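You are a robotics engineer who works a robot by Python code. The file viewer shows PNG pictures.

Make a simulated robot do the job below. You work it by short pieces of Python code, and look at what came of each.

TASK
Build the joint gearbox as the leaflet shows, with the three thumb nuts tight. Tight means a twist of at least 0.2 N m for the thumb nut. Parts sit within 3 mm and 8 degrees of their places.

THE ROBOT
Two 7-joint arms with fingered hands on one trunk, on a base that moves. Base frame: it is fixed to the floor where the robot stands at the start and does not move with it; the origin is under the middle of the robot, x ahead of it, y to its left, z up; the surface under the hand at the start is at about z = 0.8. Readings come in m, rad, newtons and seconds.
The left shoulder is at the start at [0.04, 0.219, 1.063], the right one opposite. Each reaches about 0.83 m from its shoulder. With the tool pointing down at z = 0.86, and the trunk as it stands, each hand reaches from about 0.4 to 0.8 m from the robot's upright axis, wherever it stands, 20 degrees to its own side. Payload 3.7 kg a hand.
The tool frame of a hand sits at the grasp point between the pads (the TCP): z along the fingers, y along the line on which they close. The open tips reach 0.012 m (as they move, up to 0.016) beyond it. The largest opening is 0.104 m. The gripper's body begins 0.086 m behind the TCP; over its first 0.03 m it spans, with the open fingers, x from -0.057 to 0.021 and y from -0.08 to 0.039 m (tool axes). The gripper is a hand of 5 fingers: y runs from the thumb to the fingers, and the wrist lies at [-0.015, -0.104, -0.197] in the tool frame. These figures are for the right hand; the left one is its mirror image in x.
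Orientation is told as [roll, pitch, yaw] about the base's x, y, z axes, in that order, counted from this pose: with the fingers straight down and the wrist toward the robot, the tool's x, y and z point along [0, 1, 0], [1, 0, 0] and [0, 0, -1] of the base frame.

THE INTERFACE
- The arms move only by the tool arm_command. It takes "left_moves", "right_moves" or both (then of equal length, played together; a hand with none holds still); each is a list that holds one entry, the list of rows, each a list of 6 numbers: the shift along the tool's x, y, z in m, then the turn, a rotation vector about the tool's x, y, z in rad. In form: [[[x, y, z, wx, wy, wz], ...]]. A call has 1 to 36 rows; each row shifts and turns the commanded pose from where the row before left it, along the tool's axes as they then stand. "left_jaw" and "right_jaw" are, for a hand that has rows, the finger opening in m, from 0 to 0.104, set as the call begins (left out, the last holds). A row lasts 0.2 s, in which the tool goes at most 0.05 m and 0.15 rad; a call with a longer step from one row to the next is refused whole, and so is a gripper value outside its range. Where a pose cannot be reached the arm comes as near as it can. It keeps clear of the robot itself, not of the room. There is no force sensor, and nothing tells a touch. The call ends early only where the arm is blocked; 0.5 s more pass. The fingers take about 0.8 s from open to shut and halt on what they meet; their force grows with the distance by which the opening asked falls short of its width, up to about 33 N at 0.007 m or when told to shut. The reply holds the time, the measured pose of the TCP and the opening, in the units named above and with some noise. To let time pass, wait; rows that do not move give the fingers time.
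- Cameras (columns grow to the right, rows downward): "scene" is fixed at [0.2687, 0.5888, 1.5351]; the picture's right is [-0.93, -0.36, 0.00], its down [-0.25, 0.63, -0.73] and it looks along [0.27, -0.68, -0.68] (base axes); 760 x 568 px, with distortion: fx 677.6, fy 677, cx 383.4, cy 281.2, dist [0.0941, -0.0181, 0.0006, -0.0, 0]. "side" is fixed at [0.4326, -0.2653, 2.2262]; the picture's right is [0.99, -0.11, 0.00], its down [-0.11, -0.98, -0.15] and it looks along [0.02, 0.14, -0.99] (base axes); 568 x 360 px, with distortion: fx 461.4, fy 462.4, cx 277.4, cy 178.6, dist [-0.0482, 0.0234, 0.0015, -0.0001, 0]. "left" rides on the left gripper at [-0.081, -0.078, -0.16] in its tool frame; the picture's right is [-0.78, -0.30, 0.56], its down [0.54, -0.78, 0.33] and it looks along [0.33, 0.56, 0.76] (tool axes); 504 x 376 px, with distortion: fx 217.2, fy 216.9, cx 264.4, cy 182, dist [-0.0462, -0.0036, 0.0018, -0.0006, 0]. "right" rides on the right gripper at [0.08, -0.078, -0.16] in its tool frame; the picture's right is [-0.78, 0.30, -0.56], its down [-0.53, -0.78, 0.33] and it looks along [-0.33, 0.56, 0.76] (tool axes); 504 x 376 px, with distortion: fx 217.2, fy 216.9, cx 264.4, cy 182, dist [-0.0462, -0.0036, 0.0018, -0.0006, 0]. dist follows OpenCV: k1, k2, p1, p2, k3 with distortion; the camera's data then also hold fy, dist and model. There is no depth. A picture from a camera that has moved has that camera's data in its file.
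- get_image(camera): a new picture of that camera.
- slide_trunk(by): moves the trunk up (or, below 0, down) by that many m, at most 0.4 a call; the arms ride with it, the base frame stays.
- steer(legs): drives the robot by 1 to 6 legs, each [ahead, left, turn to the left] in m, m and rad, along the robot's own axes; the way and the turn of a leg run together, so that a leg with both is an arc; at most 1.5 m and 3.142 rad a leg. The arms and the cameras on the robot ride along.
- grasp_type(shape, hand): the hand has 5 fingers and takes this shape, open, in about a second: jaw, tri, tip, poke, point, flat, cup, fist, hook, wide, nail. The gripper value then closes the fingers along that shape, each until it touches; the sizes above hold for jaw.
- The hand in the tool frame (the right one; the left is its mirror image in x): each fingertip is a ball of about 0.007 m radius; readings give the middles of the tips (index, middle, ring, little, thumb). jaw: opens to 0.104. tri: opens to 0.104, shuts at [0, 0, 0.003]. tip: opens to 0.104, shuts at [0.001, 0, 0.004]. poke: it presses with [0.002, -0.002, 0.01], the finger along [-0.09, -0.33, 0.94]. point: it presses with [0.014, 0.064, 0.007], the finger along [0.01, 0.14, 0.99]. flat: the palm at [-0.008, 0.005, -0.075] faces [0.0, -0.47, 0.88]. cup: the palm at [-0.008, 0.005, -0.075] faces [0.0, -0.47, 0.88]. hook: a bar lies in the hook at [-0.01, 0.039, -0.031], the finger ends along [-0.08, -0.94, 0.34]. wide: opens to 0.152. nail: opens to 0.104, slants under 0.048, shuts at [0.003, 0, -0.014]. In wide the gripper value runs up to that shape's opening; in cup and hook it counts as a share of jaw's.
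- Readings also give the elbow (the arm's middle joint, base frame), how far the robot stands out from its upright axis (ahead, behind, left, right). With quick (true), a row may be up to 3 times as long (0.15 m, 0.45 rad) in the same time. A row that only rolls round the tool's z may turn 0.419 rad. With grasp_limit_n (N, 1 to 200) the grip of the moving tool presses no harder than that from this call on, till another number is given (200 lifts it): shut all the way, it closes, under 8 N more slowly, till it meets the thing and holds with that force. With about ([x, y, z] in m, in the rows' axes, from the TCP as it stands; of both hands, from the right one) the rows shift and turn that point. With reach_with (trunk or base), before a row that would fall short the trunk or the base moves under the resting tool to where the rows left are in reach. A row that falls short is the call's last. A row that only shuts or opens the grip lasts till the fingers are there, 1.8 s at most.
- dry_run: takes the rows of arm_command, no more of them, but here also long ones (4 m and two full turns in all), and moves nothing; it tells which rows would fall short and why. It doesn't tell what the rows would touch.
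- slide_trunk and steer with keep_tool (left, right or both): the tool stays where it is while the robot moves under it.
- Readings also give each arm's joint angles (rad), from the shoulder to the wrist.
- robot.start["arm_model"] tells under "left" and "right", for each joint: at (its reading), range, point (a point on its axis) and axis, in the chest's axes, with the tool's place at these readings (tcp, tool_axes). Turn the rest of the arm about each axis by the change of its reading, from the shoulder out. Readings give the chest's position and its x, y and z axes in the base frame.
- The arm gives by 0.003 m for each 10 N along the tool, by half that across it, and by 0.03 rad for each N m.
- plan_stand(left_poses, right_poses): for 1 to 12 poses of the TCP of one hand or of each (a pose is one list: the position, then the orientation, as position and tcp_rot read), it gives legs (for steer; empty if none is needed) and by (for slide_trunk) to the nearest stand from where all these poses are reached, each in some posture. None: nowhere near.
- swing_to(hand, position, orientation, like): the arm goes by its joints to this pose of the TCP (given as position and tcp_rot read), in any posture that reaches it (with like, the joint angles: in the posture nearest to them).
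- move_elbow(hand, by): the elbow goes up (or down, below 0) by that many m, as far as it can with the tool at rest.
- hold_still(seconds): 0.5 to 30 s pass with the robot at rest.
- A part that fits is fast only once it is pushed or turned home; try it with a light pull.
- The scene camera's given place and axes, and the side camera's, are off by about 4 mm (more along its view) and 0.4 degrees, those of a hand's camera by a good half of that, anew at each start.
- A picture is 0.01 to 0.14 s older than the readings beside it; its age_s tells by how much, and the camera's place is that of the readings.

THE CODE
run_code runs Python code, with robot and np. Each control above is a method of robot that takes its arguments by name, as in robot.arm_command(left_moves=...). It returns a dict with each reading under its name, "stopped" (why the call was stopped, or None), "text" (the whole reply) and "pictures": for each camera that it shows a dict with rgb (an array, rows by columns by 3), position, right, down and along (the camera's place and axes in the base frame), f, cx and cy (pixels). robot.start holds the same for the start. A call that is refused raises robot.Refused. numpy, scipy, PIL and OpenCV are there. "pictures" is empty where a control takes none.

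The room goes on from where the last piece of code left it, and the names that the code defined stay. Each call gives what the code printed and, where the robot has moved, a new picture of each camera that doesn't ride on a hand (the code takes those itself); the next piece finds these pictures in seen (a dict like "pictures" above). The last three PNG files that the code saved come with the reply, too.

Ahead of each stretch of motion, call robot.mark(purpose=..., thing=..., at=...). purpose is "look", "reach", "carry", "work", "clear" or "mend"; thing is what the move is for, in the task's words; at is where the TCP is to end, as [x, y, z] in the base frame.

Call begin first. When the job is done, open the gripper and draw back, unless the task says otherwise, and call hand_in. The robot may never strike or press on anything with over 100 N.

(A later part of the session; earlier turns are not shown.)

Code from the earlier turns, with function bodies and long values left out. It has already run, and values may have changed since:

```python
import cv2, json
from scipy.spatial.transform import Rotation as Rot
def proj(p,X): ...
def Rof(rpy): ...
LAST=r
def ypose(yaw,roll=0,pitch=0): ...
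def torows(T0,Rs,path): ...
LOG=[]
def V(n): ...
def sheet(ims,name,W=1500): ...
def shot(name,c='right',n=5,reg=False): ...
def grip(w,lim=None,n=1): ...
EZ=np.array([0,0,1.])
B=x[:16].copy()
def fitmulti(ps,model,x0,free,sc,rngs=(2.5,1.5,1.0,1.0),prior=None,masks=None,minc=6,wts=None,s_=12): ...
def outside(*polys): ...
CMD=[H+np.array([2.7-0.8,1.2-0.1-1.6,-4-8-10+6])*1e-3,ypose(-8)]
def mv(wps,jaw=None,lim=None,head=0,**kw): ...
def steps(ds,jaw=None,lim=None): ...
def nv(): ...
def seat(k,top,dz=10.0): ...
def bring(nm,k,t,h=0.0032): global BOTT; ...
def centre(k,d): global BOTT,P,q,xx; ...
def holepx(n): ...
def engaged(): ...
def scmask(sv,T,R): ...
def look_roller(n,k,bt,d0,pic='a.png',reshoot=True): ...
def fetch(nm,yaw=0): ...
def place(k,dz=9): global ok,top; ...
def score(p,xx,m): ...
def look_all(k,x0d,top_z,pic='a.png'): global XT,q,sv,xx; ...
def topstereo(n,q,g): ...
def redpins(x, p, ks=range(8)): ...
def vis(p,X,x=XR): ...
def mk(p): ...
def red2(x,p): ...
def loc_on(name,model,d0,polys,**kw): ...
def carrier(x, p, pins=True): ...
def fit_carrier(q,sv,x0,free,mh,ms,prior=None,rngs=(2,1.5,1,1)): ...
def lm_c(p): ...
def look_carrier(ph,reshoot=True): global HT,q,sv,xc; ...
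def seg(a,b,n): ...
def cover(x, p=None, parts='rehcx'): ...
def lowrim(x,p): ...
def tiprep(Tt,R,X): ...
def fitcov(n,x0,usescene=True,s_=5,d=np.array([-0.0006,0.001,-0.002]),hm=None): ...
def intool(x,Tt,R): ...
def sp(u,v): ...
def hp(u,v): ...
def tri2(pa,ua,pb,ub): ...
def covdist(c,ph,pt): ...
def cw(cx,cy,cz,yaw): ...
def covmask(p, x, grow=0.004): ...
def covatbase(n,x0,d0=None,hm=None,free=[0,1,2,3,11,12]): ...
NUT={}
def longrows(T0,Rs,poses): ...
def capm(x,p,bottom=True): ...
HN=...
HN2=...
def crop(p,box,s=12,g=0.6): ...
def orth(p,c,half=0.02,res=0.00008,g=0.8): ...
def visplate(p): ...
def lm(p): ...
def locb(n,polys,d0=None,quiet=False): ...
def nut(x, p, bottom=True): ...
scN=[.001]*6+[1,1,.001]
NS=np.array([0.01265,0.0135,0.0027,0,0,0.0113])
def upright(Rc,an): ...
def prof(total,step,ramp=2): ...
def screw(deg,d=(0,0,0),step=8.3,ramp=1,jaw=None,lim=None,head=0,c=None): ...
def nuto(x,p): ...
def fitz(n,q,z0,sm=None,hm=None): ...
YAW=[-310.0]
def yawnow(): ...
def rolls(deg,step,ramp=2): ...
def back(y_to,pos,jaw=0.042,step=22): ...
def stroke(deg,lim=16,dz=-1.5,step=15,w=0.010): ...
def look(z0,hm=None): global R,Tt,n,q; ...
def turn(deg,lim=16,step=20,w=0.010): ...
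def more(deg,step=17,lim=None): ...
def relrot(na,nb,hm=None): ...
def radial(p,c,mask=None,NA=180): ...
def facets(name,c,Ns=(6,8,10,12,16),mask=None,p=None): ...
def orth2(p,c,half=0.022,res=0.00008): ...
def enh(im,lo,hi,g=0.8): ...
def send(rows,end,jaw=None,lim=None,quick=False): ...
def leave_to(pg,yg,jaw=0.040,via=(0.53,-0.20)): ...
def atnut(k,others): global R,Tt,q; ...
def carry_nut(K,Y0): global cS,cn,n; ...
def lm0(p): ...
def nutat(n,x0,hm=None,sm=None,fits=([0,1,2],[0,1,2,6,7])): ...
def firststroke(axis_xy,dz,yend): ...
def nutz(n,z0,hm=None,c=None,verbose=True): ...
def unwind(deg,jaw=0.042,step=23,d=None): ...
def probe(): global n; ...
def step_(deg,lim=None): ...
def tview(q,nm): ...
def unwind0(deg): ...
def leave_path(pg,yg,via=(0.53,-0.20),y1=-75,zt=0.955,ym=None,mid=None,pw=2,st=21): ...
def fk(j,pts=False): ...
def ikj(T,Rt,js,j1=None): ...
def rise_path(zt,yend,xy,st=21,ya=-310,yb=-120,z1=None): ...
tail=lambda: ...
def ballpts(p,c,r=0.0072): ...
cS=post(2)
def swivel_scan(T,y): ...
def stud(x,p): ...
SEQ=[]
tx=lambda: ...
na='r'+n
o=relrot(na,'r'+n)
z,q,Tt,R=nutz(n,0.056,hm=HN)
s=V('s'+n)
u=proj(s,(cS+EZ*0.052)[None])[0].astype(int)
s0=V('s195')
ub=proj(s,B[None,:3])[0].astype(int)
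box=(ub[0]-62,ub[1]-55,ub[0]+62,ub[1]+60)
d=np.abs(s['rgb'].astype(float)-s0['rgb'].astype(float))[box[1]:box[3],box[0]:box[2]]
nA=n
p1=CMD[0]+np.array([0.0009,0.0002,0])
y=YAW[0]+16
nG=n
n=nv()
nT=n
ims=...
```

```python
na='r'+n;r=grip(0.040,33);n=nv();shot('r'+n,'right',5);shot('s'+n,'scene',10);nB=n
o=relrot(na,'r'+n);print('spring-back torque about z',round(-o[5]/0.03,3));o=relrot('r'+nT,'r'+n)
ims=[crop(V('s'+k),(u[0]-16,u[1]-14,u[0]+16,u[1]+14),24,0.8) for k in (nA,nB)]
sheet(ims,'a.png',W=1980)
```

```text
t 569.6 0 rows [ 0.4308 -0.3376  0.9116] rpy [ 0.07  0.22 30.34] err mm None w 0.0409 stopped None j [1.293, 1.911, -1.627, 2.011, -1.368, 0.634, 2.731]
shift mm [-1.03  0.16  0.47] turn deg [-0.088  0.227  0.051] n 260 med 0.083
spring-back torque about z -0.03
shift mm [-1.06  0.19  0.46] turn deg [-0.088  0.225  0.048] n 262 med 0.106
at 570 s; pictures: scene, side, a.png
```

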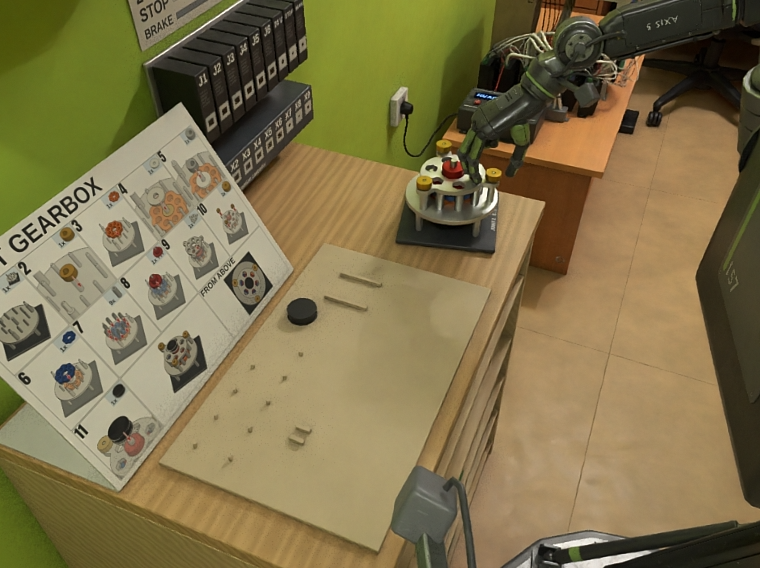

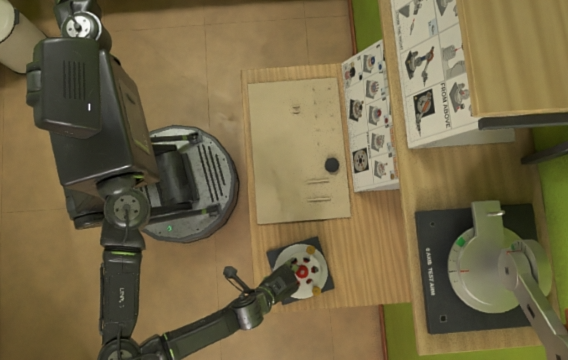

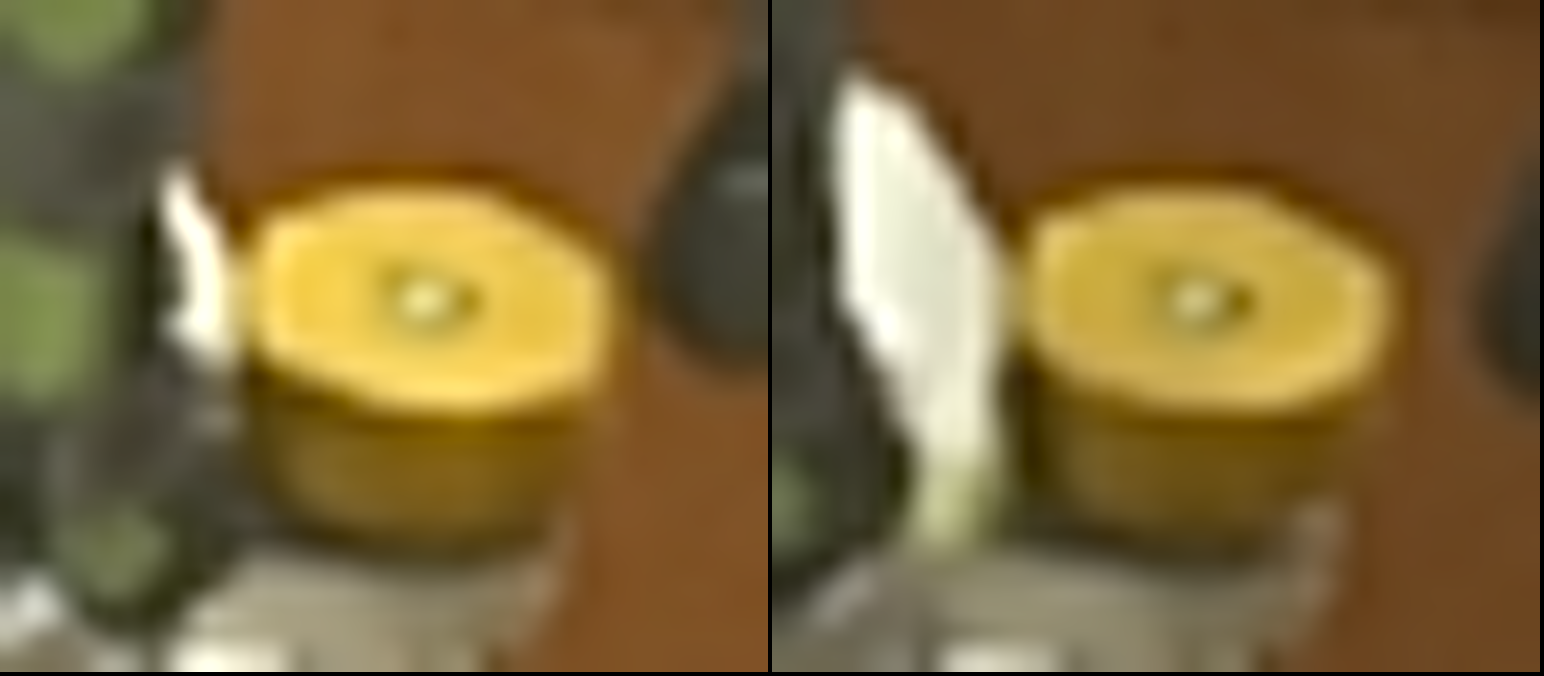

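```python
from scipy.ndimage import map_coordinates
def radial(p,c,chan=None,r0=0.009,r1=0.017,N=180):
    th=np.arange(N)*2*np.pi/N;rr=np.linspace(r0,r1,65)
    X=c+np.stack([np.cos(th)[:,None]*rr,np.sin(th)[:,None]*rr,np.zeros((N,65))],-1);uv=proj(p,X.reshape(-1,3))
    im=p['rgb'].astype(float);return np.stack([map_coordinates(im[...,k],[uv[:,1],uv[:,0]],order=3).reshape(N,65) for k in range(3)],-1),th,rr
def unroll(p,c,R_=0.0125,h0=0.002,h1=0.010,N=180):
    th=np.arange(N)*2*np.pi/N;hh=np.linspace(-0.003,0.014,52)
    X=c+np.stack([np.cos(th)[:,None]*R_+0*hh,np.sin(th)[:,None]*R_+0*hh,-hh+0*th[:,None]],-1);uv=proj(p,X.reshape(-1,3))
    im=p['rgb'].astype(float);return np.stack([map_coordinates(im[...,k],[uv[:,1],uv[:,0]],order=3).reshape(N,52) for k in range(3)],-1)
shot('r'+nB,'right',16);shot('s'+nB,'scene',20)
QQ={}
ims=[]
for k,hm in ((nA,HN),(nG,HN2),(nT,HN2),(nB,HN)):
    z,q,Tt,R=nutz(k,0.056,hm=hm,verbose=False);x0=np.r_[cS+EZ*0.0562,NS];x0[4]=0.0115
    x,med,im=fitmulti([q],nut,x0,[0,1],scN,s_=12,masks=[outside(hm)],minc=3,rngs=(2,1.5,1,1));QQ[k]=(q,x[:3]);print(k,np.round((x[:3]-cS)*1e3,1))
    ims.append(enh(orth2(q,x[:3],0.019,0.00008),20,170))
for k in (nA,nG,nT,nB): ims.append(enh(orth2(V('s'+k),cS+EZ*0.0562,0.019,0.00008),20,255))
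sheet(ims,'a.png',W=1950)
```

```text
207 [-0.3 -0.2 56.2]
208 [ 2.1  0.3 56.2]
209 [-1.1 -0.3 56.2]
211 [-0.3  0.1 56.2]
at 570 s; pictures: a.png
```

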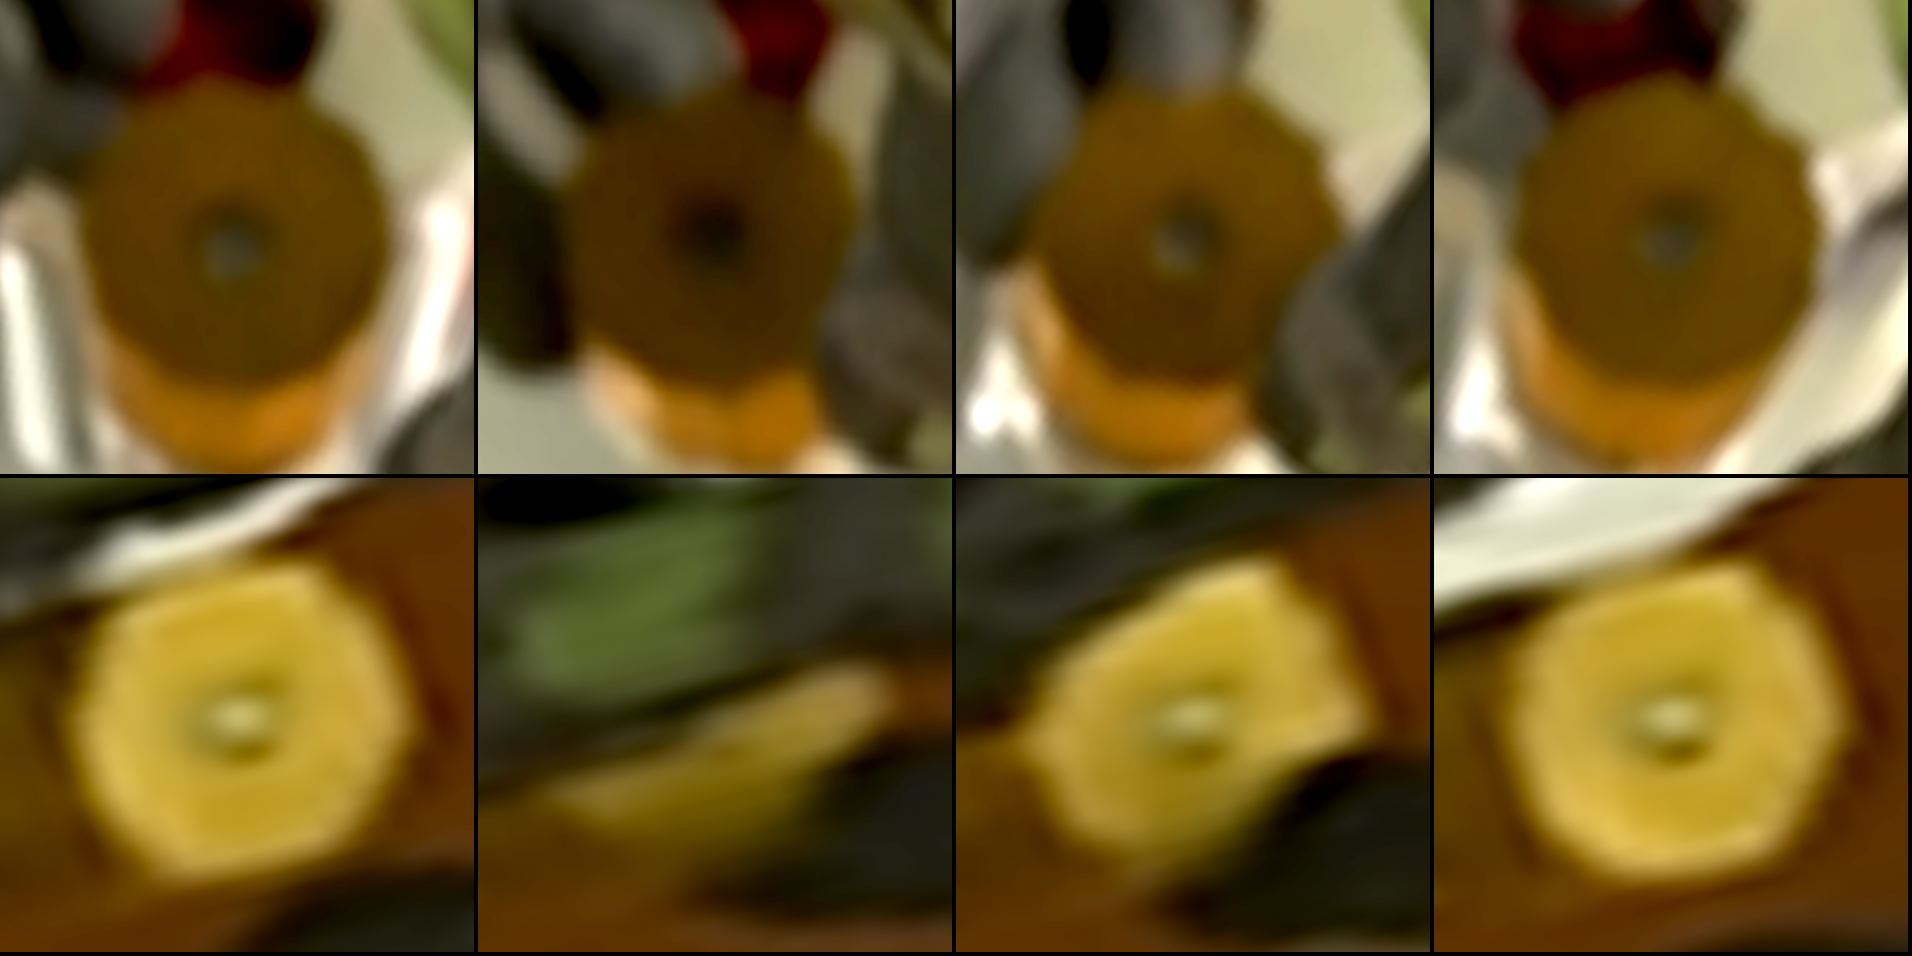

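```python
def outline(p,c):
    A,th,rr=radial(p,c);g=np.linalg.norm(np.gradient(A,axis=1),axis=-1);m=(rr>0.0108)&(rr<0.0146);g=g[:,m]**3
    return th,(g*rr[m]).sum(1)/g.sum(1)
def spec(th,r,ok=None,ms=range(4,25)):
    ok=np.ones(len(th),bool) if ok is None else ok;Bs=np.c_[np.ones(len(th)),np.cos(th),np.sin(th),np.cos(2*th),np.sin(2*th),np.cos(3*th),np.sin(3*th)]
    o=[]
    for m in ms:
        M=np.c_[Bs,np.cos(m*th),np.sin(m*th)];s_=np.linalg.lstsq(M[ok],r[ok],rcond=None)[0];o.append((m,round(np.hypot(*s_[-2:])*1e3,2),round(np.degrees(np.arctan2(s_[-1],s_[-2]))/m,1)))
    return o
q0,Tt0,R0,img=loc_on('r196',lambda p:nut(NUT[1],p,False),np.array([-0.002,0.003,0.0005]),[HN],s=12)
th,r_=outline(q0,NUT[1][:3]);print(spec(th,r_))
import matplotlib;matplotlib.use('Agg');import matplotlib.pyplot as plt
fig,ax=plt.subplots(5,1,figsize=(14,12));ax[0].plot(np.degrees(th),r_*1e3)
for a,k in zip(ax[1:],(nA,nG,nT,nB)):
    th,r2=outline(*QQ[k]);a.plot(np.degrees(th),r2*1e3);a.set_title(k);a.grid();print(k,[o for o in spec(th,r2) if o[0] in (8,10,12,14,16)])
plt.tight_layout();plt.savefig('b.png',dpi=90)
ims=[enh(orth2(q0,NUT[1][:3],0.02,0.00006),30,190),enh(orth2(V('s195'),NUT[1][:3],0.02,0.00006),20,190)]
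sheet(ims,'a.png',W=1900)
```

```text
r196 shift [-2.1  3.5  0.2] bias [122.1 543.  -89.6] n 42 med 0.14
[(4, np.float64(0.14), np.float64(11.2)), (5, np.float64(0.03), np.float64(-4.4)), (6, np.float64(0.16), np.float64(10.9)), (7, np.float64(0.08), np.float64(-24.9)), (8, np.float64(0.03), np.float64(-22.1)), (9, np.float64(0.03), np.float64(-12.0)), (10, np.float64(0.05), np.float64(0.3)), (11, np.float64(0.07), np.float64(2.6)), (12, np.float64(0.13), np.float64(13.7)), (13, np.float64(0.06), np.float64(-6.2)), (14, np.float64(0.07), np.float64(4.3)), (15, np.float64(0.02), np.float64(-7.8)), (16, np.float64(0.02), np.float64(8.8)), (17, np.float64(0.06), np.float64(-4.7)), (18, np.float64(0.02), np.float64(4.8)), (19, np.float64(0.02), np.float64(-3.7)), (20, np.float64(0.03), np.float64(5.7)), (21, np.float64(0.04), np.float64(-4.5)), (22, np.float64(0.03), np.float64(3.3)), (23, np.float64(0.02), np.float64(-5.6)), (24, np.float64(0.03), np.float64(2.6))]
Traceback (most recent call last):
  File "code275", line 12, in <module>
    import matplotlib;matplotlib.use('Agg');import matplotlib.pyplot as plt
    ^^^^^^^^^^^^^^^^^
ModuleNotFoundError: No module named 'matplotlib'
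at 570 s; pictures: none, as the robot has not moved
```

```python
def plot(ys,lo,hi,W=1440,H=200,lab=''):
    im=np.full((H,W,3),255,np.uint8)
    for a in range(0,360,30): cv2.line(im,(a*4,0),(a*4,H),(200,200,200),1)
    pts=np.c_[np.arange(len(ys))*W/len(ys),H*(hi-ys)/(hi-lo)].astype(np.int32);cv2.polylines(im,[pts],False,(200,0,0),2);cv2.putText(im,lab,(5,20),0,0.7,(0,0,0),2);return im
pl=[plot(r_*1e3,11.3,14,lab='mat')]
for k in (nA,nG,nT,nB):
    th,r2=outline(*QQ[k]);pl.append(plot(r2*1e3,11.3,14,lab=k));print(k,[(o[0],float(o[1]),float(o[2])) for o in spec(th,r2) if o[0] in (8,10,12,14,16)])
sheet(pl,'b.png',W=1500)
ims=[enh(orth2(q0,NUT[1][:3],0.02,0.00006),30,190),enh(orth2(V('s195'),NUT[1][:3],0.02,0.00006),20,190)]
sheet(ims,'a.png',W=1900)
```

```text
207 [(8, 0.14, -8.8), (10, 0.1, 12.9), (12, 0.13, 6.6), (14, 0.08, 5.8), (16, 0.04, -9.9)]
208 [(8, 0.11, -10.1), (10, 0.14, 9.5), (12, 0.06, -1.5), (14, 0.03, -7.3), (16, 0.07, -9.6)]
209 [(8, 0.11, -12.7), (10, 0.09, -15.5), (12, 0.19, 3.6), (14, 0.02, -9.1), (16, 0.12, -1.2)]
211 [(8, 0.08, -3.3), (10, 0.04, -14.6), (12, 0.28, 4.5), (14, 0.05, 2.2), (16, 0.03, -1.7)]
at 570 s; pictures: b.png, a.png
```

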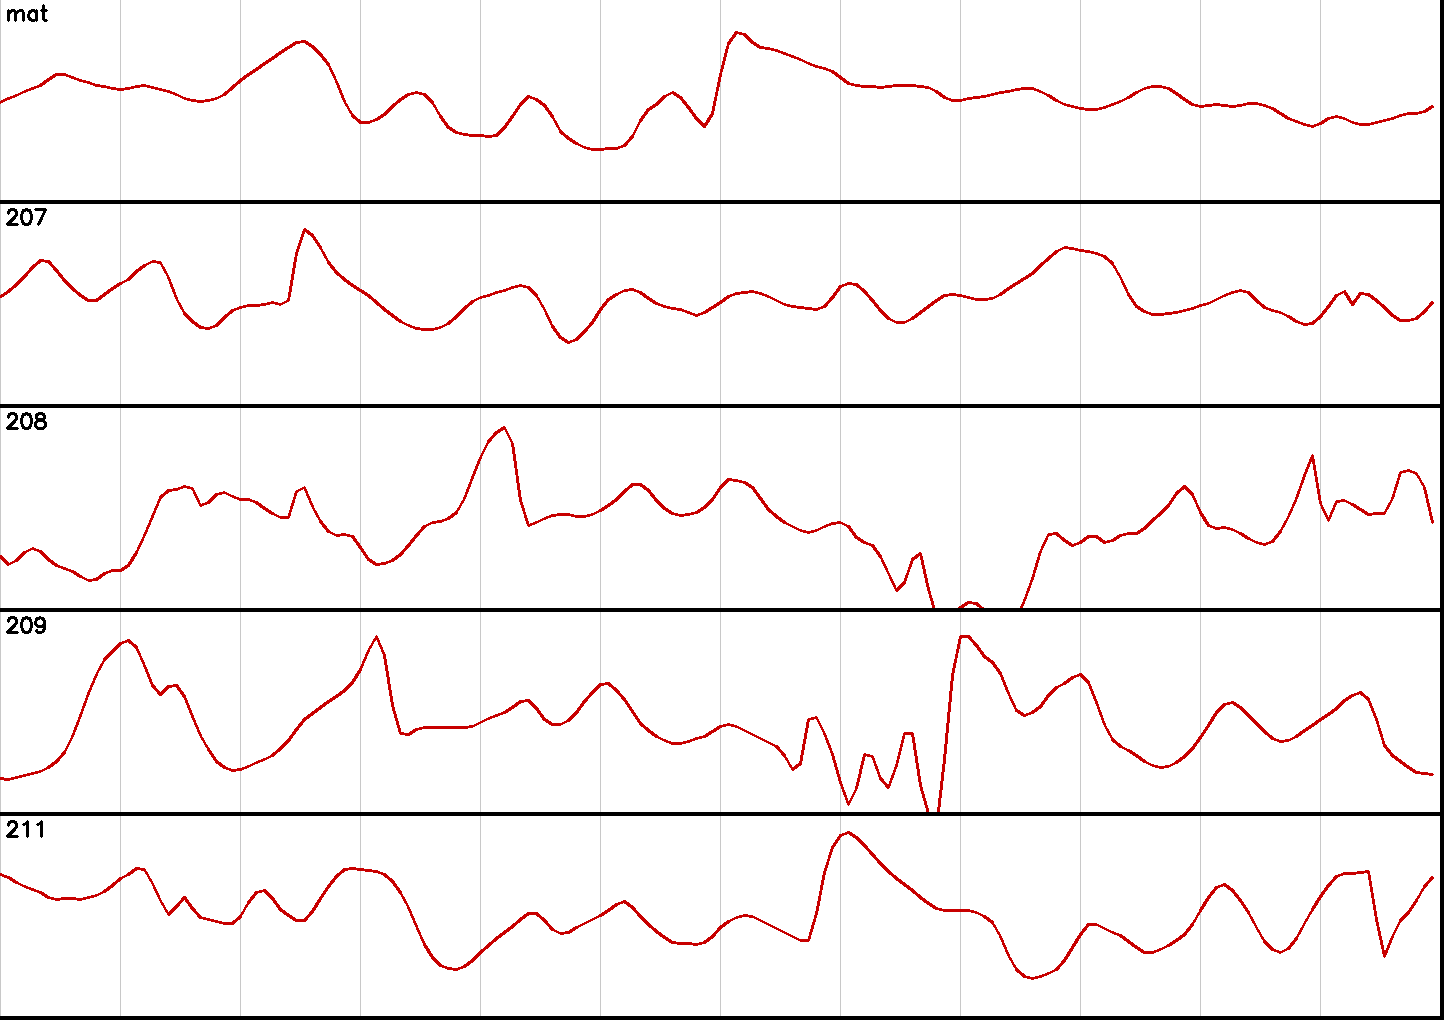

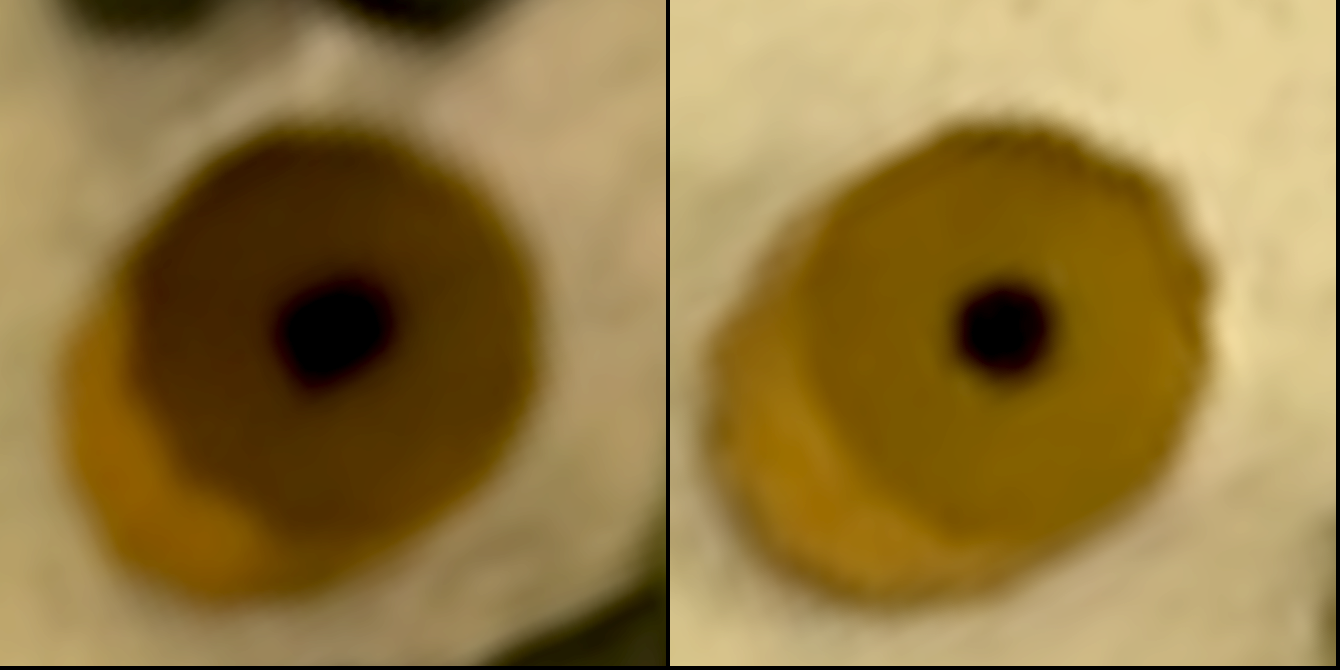

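```python
def jac(j):
    T0,R0=fk(j);J=np.zeros((6,7))
    for i in range(7):
        d=np.zeros(7);d[i]=1e-5;T1,R1=fk(j+d);J[:3,i]=(T1-T0)/1e-5;J[3:,i]=Rot.from_matrix(R1@R0.T).as_rotvec()/1e-5
    return J
np.set_printoptions(linewidth=200,suppress=True)
for i in range(1,len(LOG)):
    a,b=LOG[i-1],LOG[i]
    if a['t']<330: continue
    ja,jb=np.array(a['right_joint angles']),np.array(b['right_joint angles'])
    if np.abs(ja-jb).max()<0.06 and b['right_gripper_width']-a['right_gripper_width']>0.012:
        J=jac(jb);dq=ja-jb;Ra,Rb=Rof(a['right_tcp_rot']),Rof(b['right_tcp_rot']);dx=np.array(a['right_position'])-np.array(b['right_position'])
        print(a['t'],'yaw',round(np.degrees(b['right_tcp_rot'][2])),'tips x',np.round(np.array(a['right_fingertips'])[[0,1,4],0]*1e3,1),'dq',np.round(dq*1e3).astype(int),'dx tool',np.round(Rb.T@dx*1e3,1),'rot tool',np.round(np.degrees(Rb.T@Rot.from_matrix(Ra@Rb.T).as_rotvec()),2))
        print('        prox rot',np.round(np.degrees(Rb.T@J[3:,:4]@dq[:4]),2),'wrist rot',np.round(np.degrees(Rb.T@J[3:,4:]@dq[4:]),2),'prox dx',np.round(Rb.T@J[:3,:4]@dq[:4]*1e3,1),'wrist dx',np.round(Rb.T@J[:3,4:]@dq[4:]*1e3,1))
```

```text
391.7 yaw 45 tips x [ 9.  -9.2 -3.6] dq [  0  -2   0  -1   6   0 -10] dx tool [-0.1  0.1  0.5] rot tool [-0.   -0.12 -0.4 ]
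        prox rot [ 0.04 -0.05 -0.03] wrist rot [-0.13 -0.03 -0.51] prox dx [-0.2  0.4 -0.3] wrist dx [ 0.8  0.3 -0.2]
397.5 yaw 45 tips x [ 9.4 -5.9 -3.2] dq [ 0 -2  0 -4 -2 -6  0] dx tool [-4.   2.1  1. ] rot tool [-0.12 -0.06  0.11]
        prox rot [ 0.02 -0.03  0.13] wrist rot [-0.27 -0.22  0.11] prox dx [-1.2  0.2 -0.3] wrist dx [-1.   0.9 -0.4]
403.6 yaw 45 tips x [  9.9  -9.3 -10.4] dq [ -2   1  -2  -5   7  -2 -12] dx tool [ 0.3 -0.6 -0.1] rot tool [-0.11  0.06 -0.29]
        prox rot [0.15 0.18 0.33] wrist rot [-0.26 -0.09 -0.57] prox dx [-1.5 -1.3  1.6] wrist dx [ 0.7  0.7 -0.4]
475.9 yaw 31 tips x [ 8.  -9.  -4.8] dq [ 0 -7  0 -9 -3  5 -5] dx tool [-3.4 -1.1  0.8] rot tool [-0.06 -0.11 -0.11]
        prox rot [-0.29 -0.09  0.31] wrist rot [ 0.12 -0.03 -0.5 ] prox dx [-3.2 -0.2 -0. ] wrist dx [ 0.8 -0.6  0.2]
480.8 yaw 7 tips x [10.7 -6.6 -3.2] dq [ 4 -4  0  2 -2  0 -3] dx tool [ 2.5 -0.2  0.2] rot tool [-0.06  0.06 -0.  ]
        prox rot [-0.14  0.31  0.02] wrist rot [ 0.04 -0.18 -0.21] prox dx [ 0.9 -0.2  0.3] wrist dx [-0.2 -0.2  0.1]
486.6 yaw 31 tips x [  7.1  -6.5 -10.5] dq [-4 -2  9 -3  5 -2  3] dx tool [-0.2  8.1 -0.2] rot tool [-0.29  0.06 -0.06]
        prox rot [-0.26 -0.01 -0.24] wrist rot [-0.2   0.17  0.37] prox dx [ 0.5  3.  -0.5] wrist dx [-0.1  0.8 -0.4]
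563.0 yaw 44 tips x [ 6.7 -9.3 -6.3] dq [ 3 -4  0 -9  7 -3 -9] dx tool [-4.6  2.4  0.5] rot tool [-0.29 -0.23  0.12]
        prox rot [-0.08 -0.17  0.27] wrist rot [-0.32 -0.08 -0.22] prox dx [-3.3  0.5 -0.4] wrist dx [ 0.1  1.  -0.6]
568.1 yaw 30 tips x [ 9.1 -9.8 -5.2] dq [ 0  0 -3 -2  3 -9 -5] dx tool [-0.5  0.8  0.4] rot tool [-0.34 -0.05  0.06]
        prox rot [0.15 0.07 0.12] wrist rot [-0.51 -0.18 -0.05] prox dx [-0.4 -0.9  1.1] wrist dx [-0.5  1.8 -0.9]
at 570 s; pictures: none, as the robot has not moved
```

```python
def phase(q,hm):
    x0=np.r_[cS+EZ*0.0562,NS];x0[4]=0.0115
    x,med,im=fitmulti([q],nut,x0,[0,1],scN,s_=12,masks=[outside(hm)],minc=3,rngs=(2,1.5,1,1))
    th,r2=outline(q,x[:3]);X=x[:3]+0.0135*np.c_[np.cos(th),np.sin(th),0*th];ok=outside(hm)(q,X) if False else np.abs(r2-np.median(r2))<0.0007
    o=spec(th,r2,ok,[12])[0];return float(o[1]),float(o[2])%30
def probe2(hm=None):
    global n,q
    hm=hm or HN2;n=nv();shot('r'+n,'right',8);shot('s'+n,'scene',6)
    z,q,Tt,R=nutz(n,0.056,hm=hm,verbose=False);Rm=Rot.from_rotvec(q['d'][3:]).as_matrix();t=tx()
    e=np.degrees(Rot.from_matrix(Rm@R@CMD[1].T).as_rotvec())
    print('   ',n,'yaw',round(YAW[0]),'rot err',np.round(e,2),'reading',round((np.degrees(LAST['right_tcp_rot'][2])-YAW[0]+180)%360-180,2),'bias tool',np.round(R.T@(Tt-CMD[0])*1e3,1),'nut in tool',np.round(R.T@(cS-Tt)*1e3,1)[:2],'tips',t[:,:2].tolist(),'phase',phase(q,hm))
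    SEQ.append((n,YAW[0],q))
SEQ=[]
r=unwind(345,jaw=0.040,step=21);probe2(HN)
grip(0.0,16);probe2()
step_(11);probe2()
step_(11);probe2()
sheet([crop(e[2],(226,185,290,249),7,0.7) for e in SEQ],'a.png',W=1950)
```

```text
t 573.9 19 rows [ 0.4307 -0.339   0.9133] rpy [ 0.1   0.07 15.61] err mm [-3.3 -0.2  1. ] w 0.041 stopped None j [1.293, 1.934, -1.649, 2.112, -1.766, 0.592, -2.978]
    212 yaw 16 rot err [ 0.07  0.11 -0.39] reading -0.82 bias tool [ 0.7 -3.6 -1.4] nut in tool [-0.1  0.8] tips [[8.1, 26.9], [-8.7, 27.0], [-0.1, -27.3]] phase (0.18, 4.6)
t 575.4 0 rows [ 0.4329 -0.3392  0.9124] rpy [ 0.22  0.14 15.54] err mm None w 0.0198 stopped None j [1.293, 1.934, -1.653, 2.11, -1.766, 0.59, -2.976]
    213 yaw 16 rot err [ 0.16  0.19 -0.43] reading -0.82 bias tool [ 0.5 -3.5 -0.4] nut in tool [-0.   0.8] tips [[8.2, 15.2], [-8.3, 14.7], [0.6, -18.1]] phase (0.16, 8.3)
t 576.4 1 rows [ 0.4308 -0.3394  0.9123] rpy [0.17 0.02 4.65] err mm [-3.2 -0.6 -0. ] w 0.0181 stopped None j [1.307, 1.936, -1.67, 2.183, -2.051, 0.653, -2.559]
    214 yaw 5 rot err [ 0.17  0.01 -0.3 ] reading -0.65 bias tool [ 0.9 -4.2 -0.5] nut in tool [-0.9  1.2] tips [[9.2, 14.0], [-10.6, 15.3], [-1.0, -17.2]] phase (0.11, 4.2)
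t 577.1 1 rows [ 0.4316 -0.3383  0.9128] rpy [-0.06 -0.16 -6.26] err mm [-2.5  0.5  0.5] w 0.0171 stopped None j [1.346, 1.915, -1.702, 2.241, -2.264, 0.784, -2.213]
    215 yaw -6 rot err [-0.08 -0.13 -0.21] reading -0.59 bias tool [ 0.8 -3.6 -0.7] nut in tool [-1.2  0.5] tips [[9.2, 12.7], [-8.8, 14.4], [-3.8, -17.5]] phase (0.04, 11.4)
at 577 s; pictures: scene, side, a.png
```

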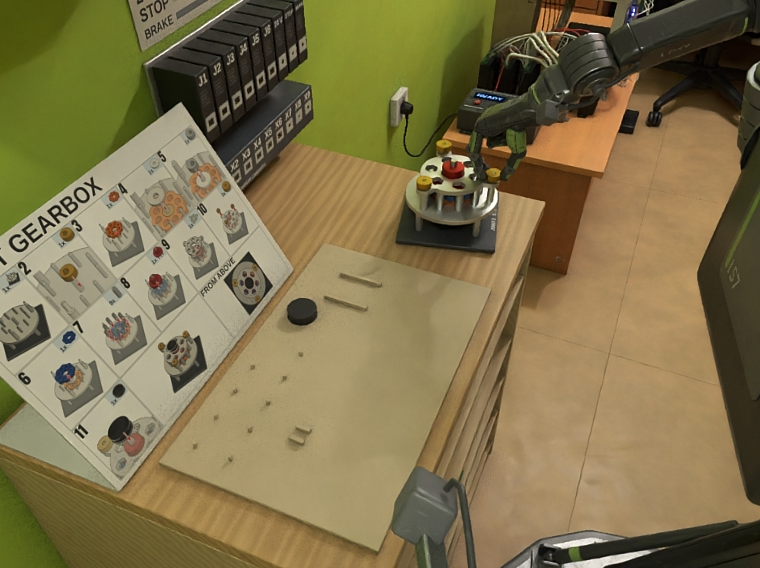

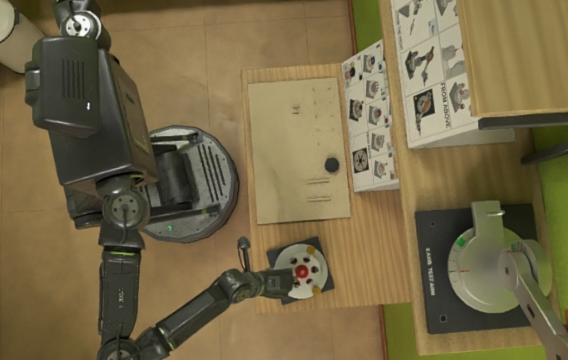

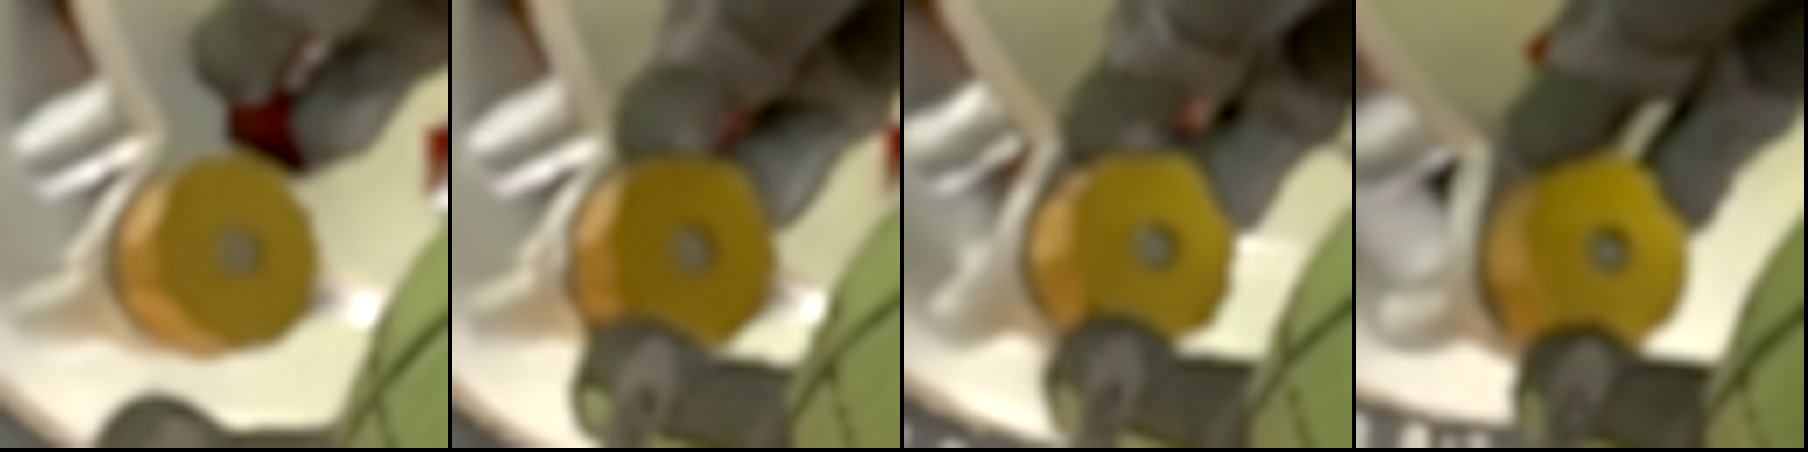

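```python
step_(11);probe2()
if tx()[2,0]>-8: step_(11);probe2()
sheet([crop(e[2],(226,185,290,249),7,0.7) for e in SEQ],'a.png',W=1950)
```

```text
t 577.8 1 rows [ 0.4304 -0.3389  0.9126] rpy [  0.16  -0.16 -17.3 ] err mm [-3.6 -0.1  0.3] w 0.017 stopped None j [1.367, 1.883, -1.717, 2.283, -2.379, 0.937, -1.943]
    216 yaw -17 rot err [ 0.17 -0.19 -0.28] reading -0.7 bias tool [-2.  -3.  -0.2] nut in tool [ 0.9 -0. ] tips [[9.9, 14.2], [-9.7, 14.6], [-3.8, -17.5]] phase (0.04, 15.6)
t 578.5 1 rows [ 0.429  -0.341   0.9126] rpy [  0.03  -0.39 -28.29] err mm [-5.  -2.2  0.3] w 0.0162 stopped None j [1.375, 1.833, -1.723, 2.311, -2.445, 1.108, -1.709]
    217 yaw -28 rot err [-0.14 -0.34 -0.25] reading -0.71 bias tool [-4.2 -2.6 -0.4] nut in tool [ 2.6 -0.3] tips [[10.6, 14.6], [-9.3, 11.9], [-4.1, -15.8]] phase (0.14, 2.8)
at 579 s; pictures: scene, side, a.png
```

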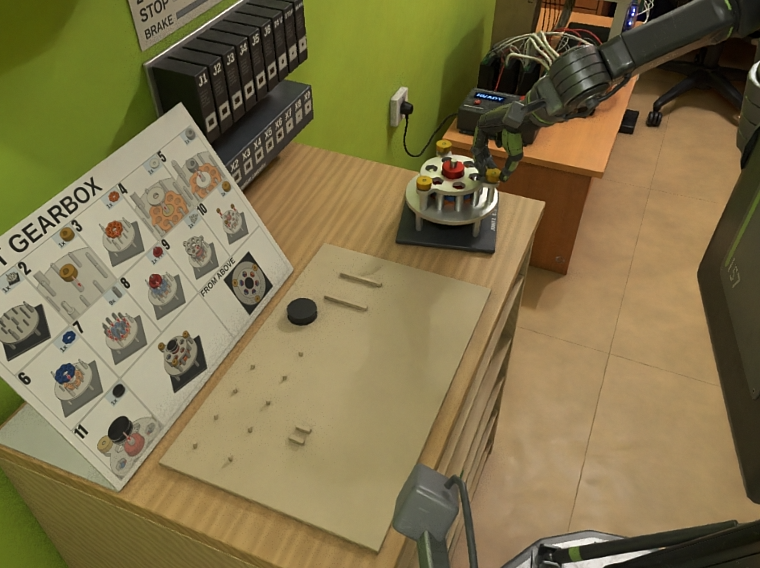

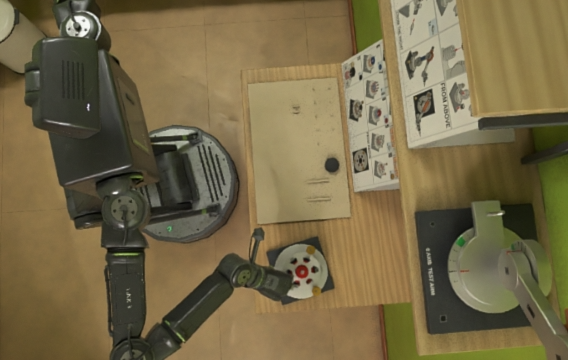

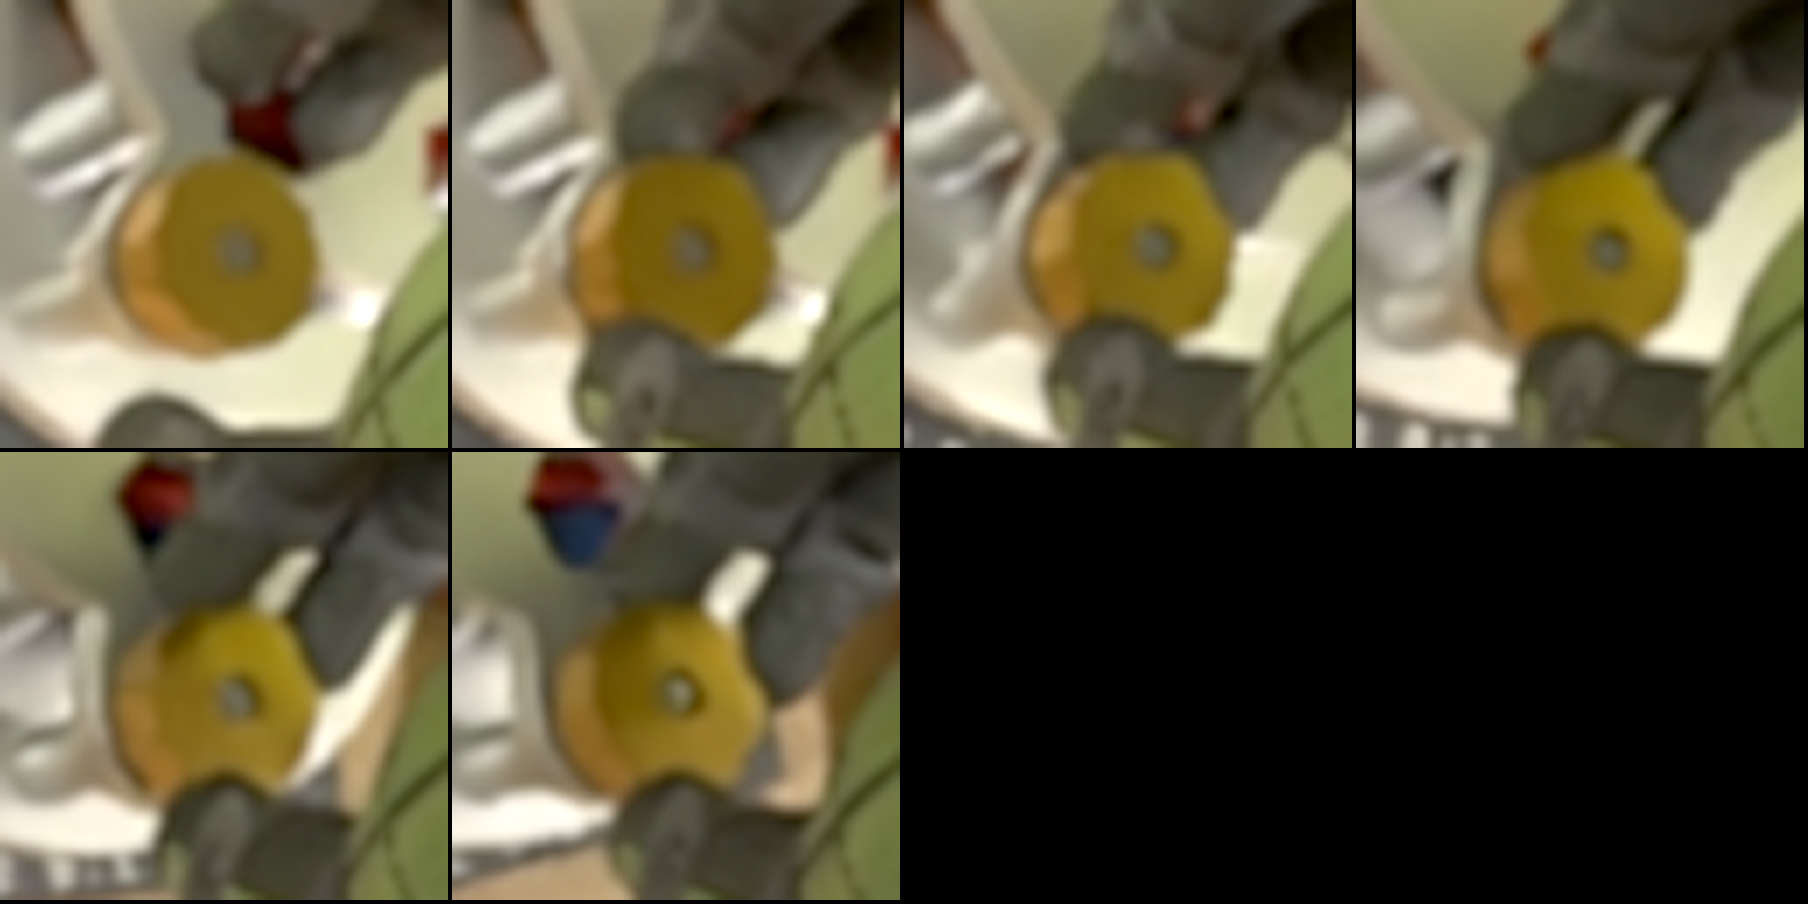

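```python
def lead(dx,deg,k=2,lim=None,head=0,jaw=None):
    path=[];P=CMD[0].copy();y=YAW[0]
    for i in range(k):
        y-=deg/k;P=P+ypose(y)@np.array([dx*1e-3/k,0,0]);path.append((P,ypose(y)))
    r=send([[0.]*6]*head+torows(CMD[0],CMD[1],path),path[-1],jaw,lim);YAW[0]=y;return r
C0=CMD[0].copy()
lead(3.0,4,2,lim=26,head=1);probe2()
sheet([crop(e[2],(226,185,290,249),7,0.7) for e in SEQ[-4:]],'a.png',W=1950)
```

```text
t 579.6 3 rows [ 0.4271 -0.3441  0.9121] rpy [ -0.32  -0.1  -32.48] err mm [-8.5 -7.9 -0.2] w 0.0142 stopped None j [1.377, 1.806, -1.719, 2.313, -2.447, 1.178, -1.637]
    218 yaw -32 rot err [-0.32  0.03 -0.42] reading -0.77 bias tool [-11.1  -2.7  -0.2] nut in tool [6.7 0.2] tips [[6.8, 16.3], [-8.9, 7.7], [-2.4, -15.0]] phase (0.07, 27.2)
at 580 s; pictures: scene, side, a.png
```

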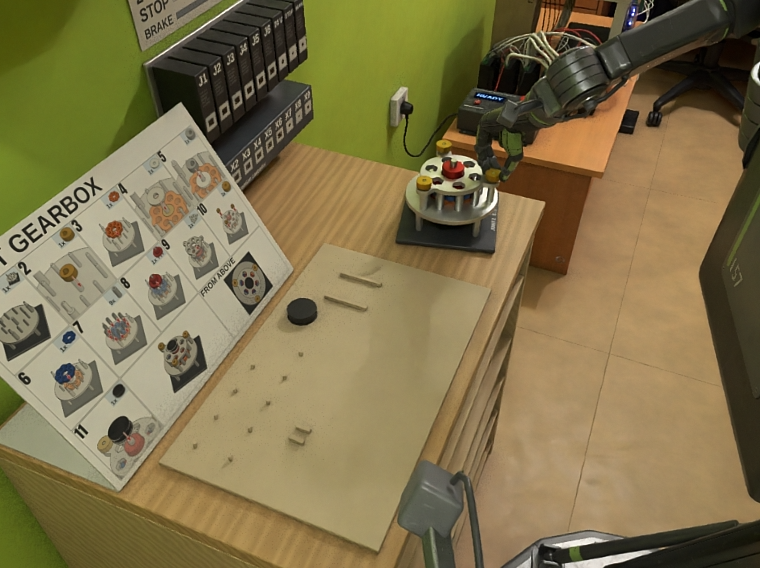

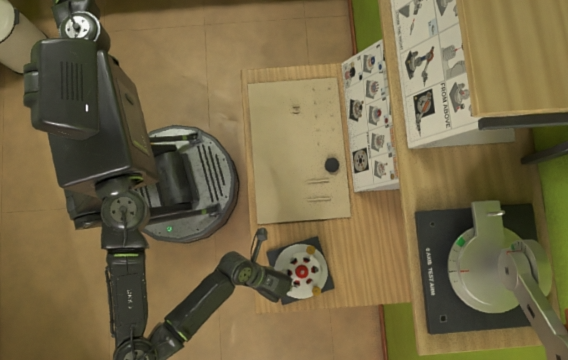

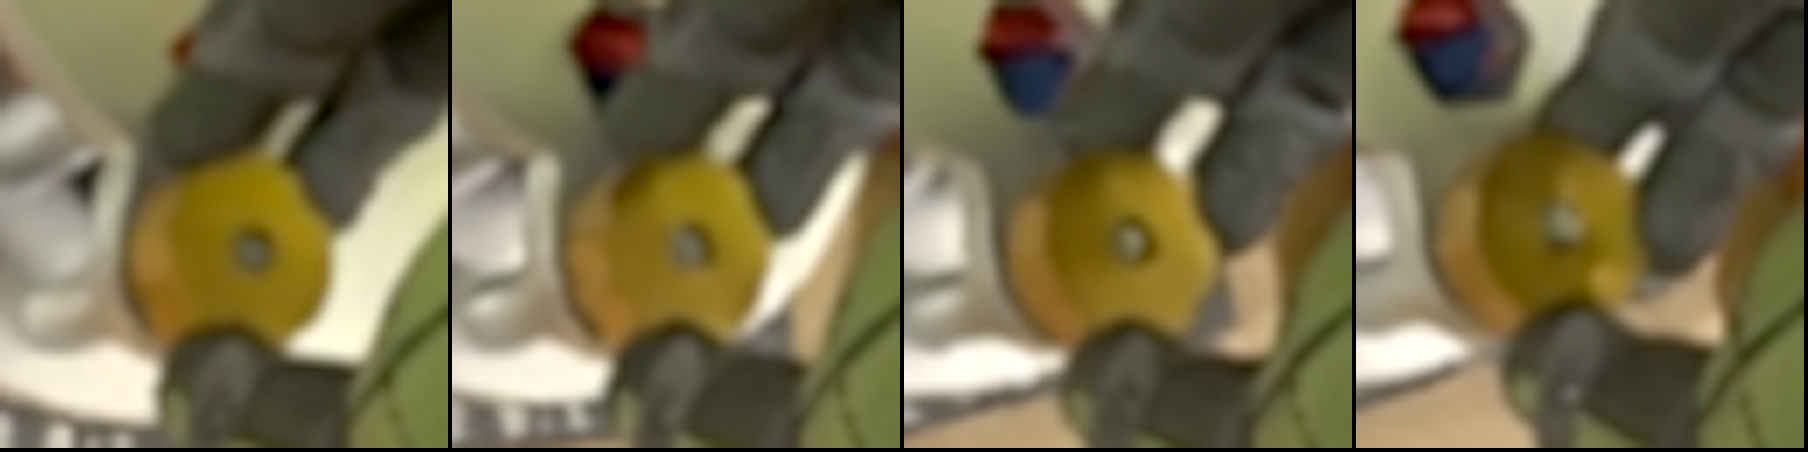

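```python
y=YAW[0];path=[(CMD[0].copy(),ypose(y))]+[(C0+(CMD[0]-C0)*(1-f),ypose(y+40*f)) for f in (0.2,0.4,0.6,0.8,1)]
r=send(torows(CMD[0],CMD[1],path),path[-1],0.036,33);YAW[0]=y+40;probe2(HN)
grip(0.0,16);probe2();z0=(nutz(n,0.056,verbose=False)[2]-cS)[2]
steps([(0,0,2.0),(0,0,2.0)]);probe2();z1=(nutz(n,0.056,verbose=False)[2]-cS)[2]
print('TCP z before',round(z0*1e3,2),'after 4 mm pull',round(z1*1e3,2),tx().tolist())
sheet([crop(e[2],(226,185,290,249),7,0.7) for e in SEQ[-3:]]+[crop(V('s'+e[0]),(u[0]-20,u[1]-18,u[0]+20,u[1]+18),12,0.8) for e in SEQ[-3:]],'a.png',W=1500)
```

```text
t 581.8 6 rows [ 0.4322 -0.3399  0.9138] rpy [-0.2   0.15  7.88] err mm [-1.8 -1.1  1.5] w 0.0357 stopped None j [1.335, 1.934, -1.682, 2.162, -1.981, 0.648, -2.679]
    219 yaw 8 rot err [-0.19  0.13 -0.11] reading -0.44 bias tool [ 0.1 -2.8 -1.2] nut in tool [ 0.4 -0. ] tips [[8.9, 25.7], [-9.1, 24.6], [-0.3, -26.7]] phase (0.14, 3.0)
t 583.1 0 rows [ 0.4317 -0.3393  0.9116] rpy [-0.12  0.18  7.71] err mm None w 0.0185 stopped None j [1.335, 1.934, -1.684, 2.162, -1.983, 0.649, -2.674]
    220 yaw 8 rot err [-0.11  0.19 -0.28] reading -0.72 bias tool [ 0.2 -2.9 -0.5] nut in tool [0.2 0.1] tips [[9.2, 14.1], [-8.8, 14.0], [1.2, -18.0]] phase (0.16, 2.4)
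t 584.0 2 rows [ 0.4319 -0.3396  0.9143] rpy [0.03 0.18 7.8 ] err mm [-2.1 -0.8 -2. ] w 0.0165 stopped None j [1.333, 1.937, -1.679, 2.164, -1.972, 0.648, -2.683]
    221 yaw 8 rot err [ 0.01  0.2  -0.18] reading -0.55 bias tool [-0.4 -3.4  2.2] nut in tool [0.7 0.6] tips [[9.2, 14.1], [-8.8, 14.0], [1.2, -18.0]] phase (0.25, 2.7)
TCP z before 55.75 after 4 mm pull 57.01 [[9.2, 14.1, 4.6], [-8.8, 14.0, 2.6], [1.2, -18.0, 3.0]]
at 584 s; pictures: scene, side, a.png
```

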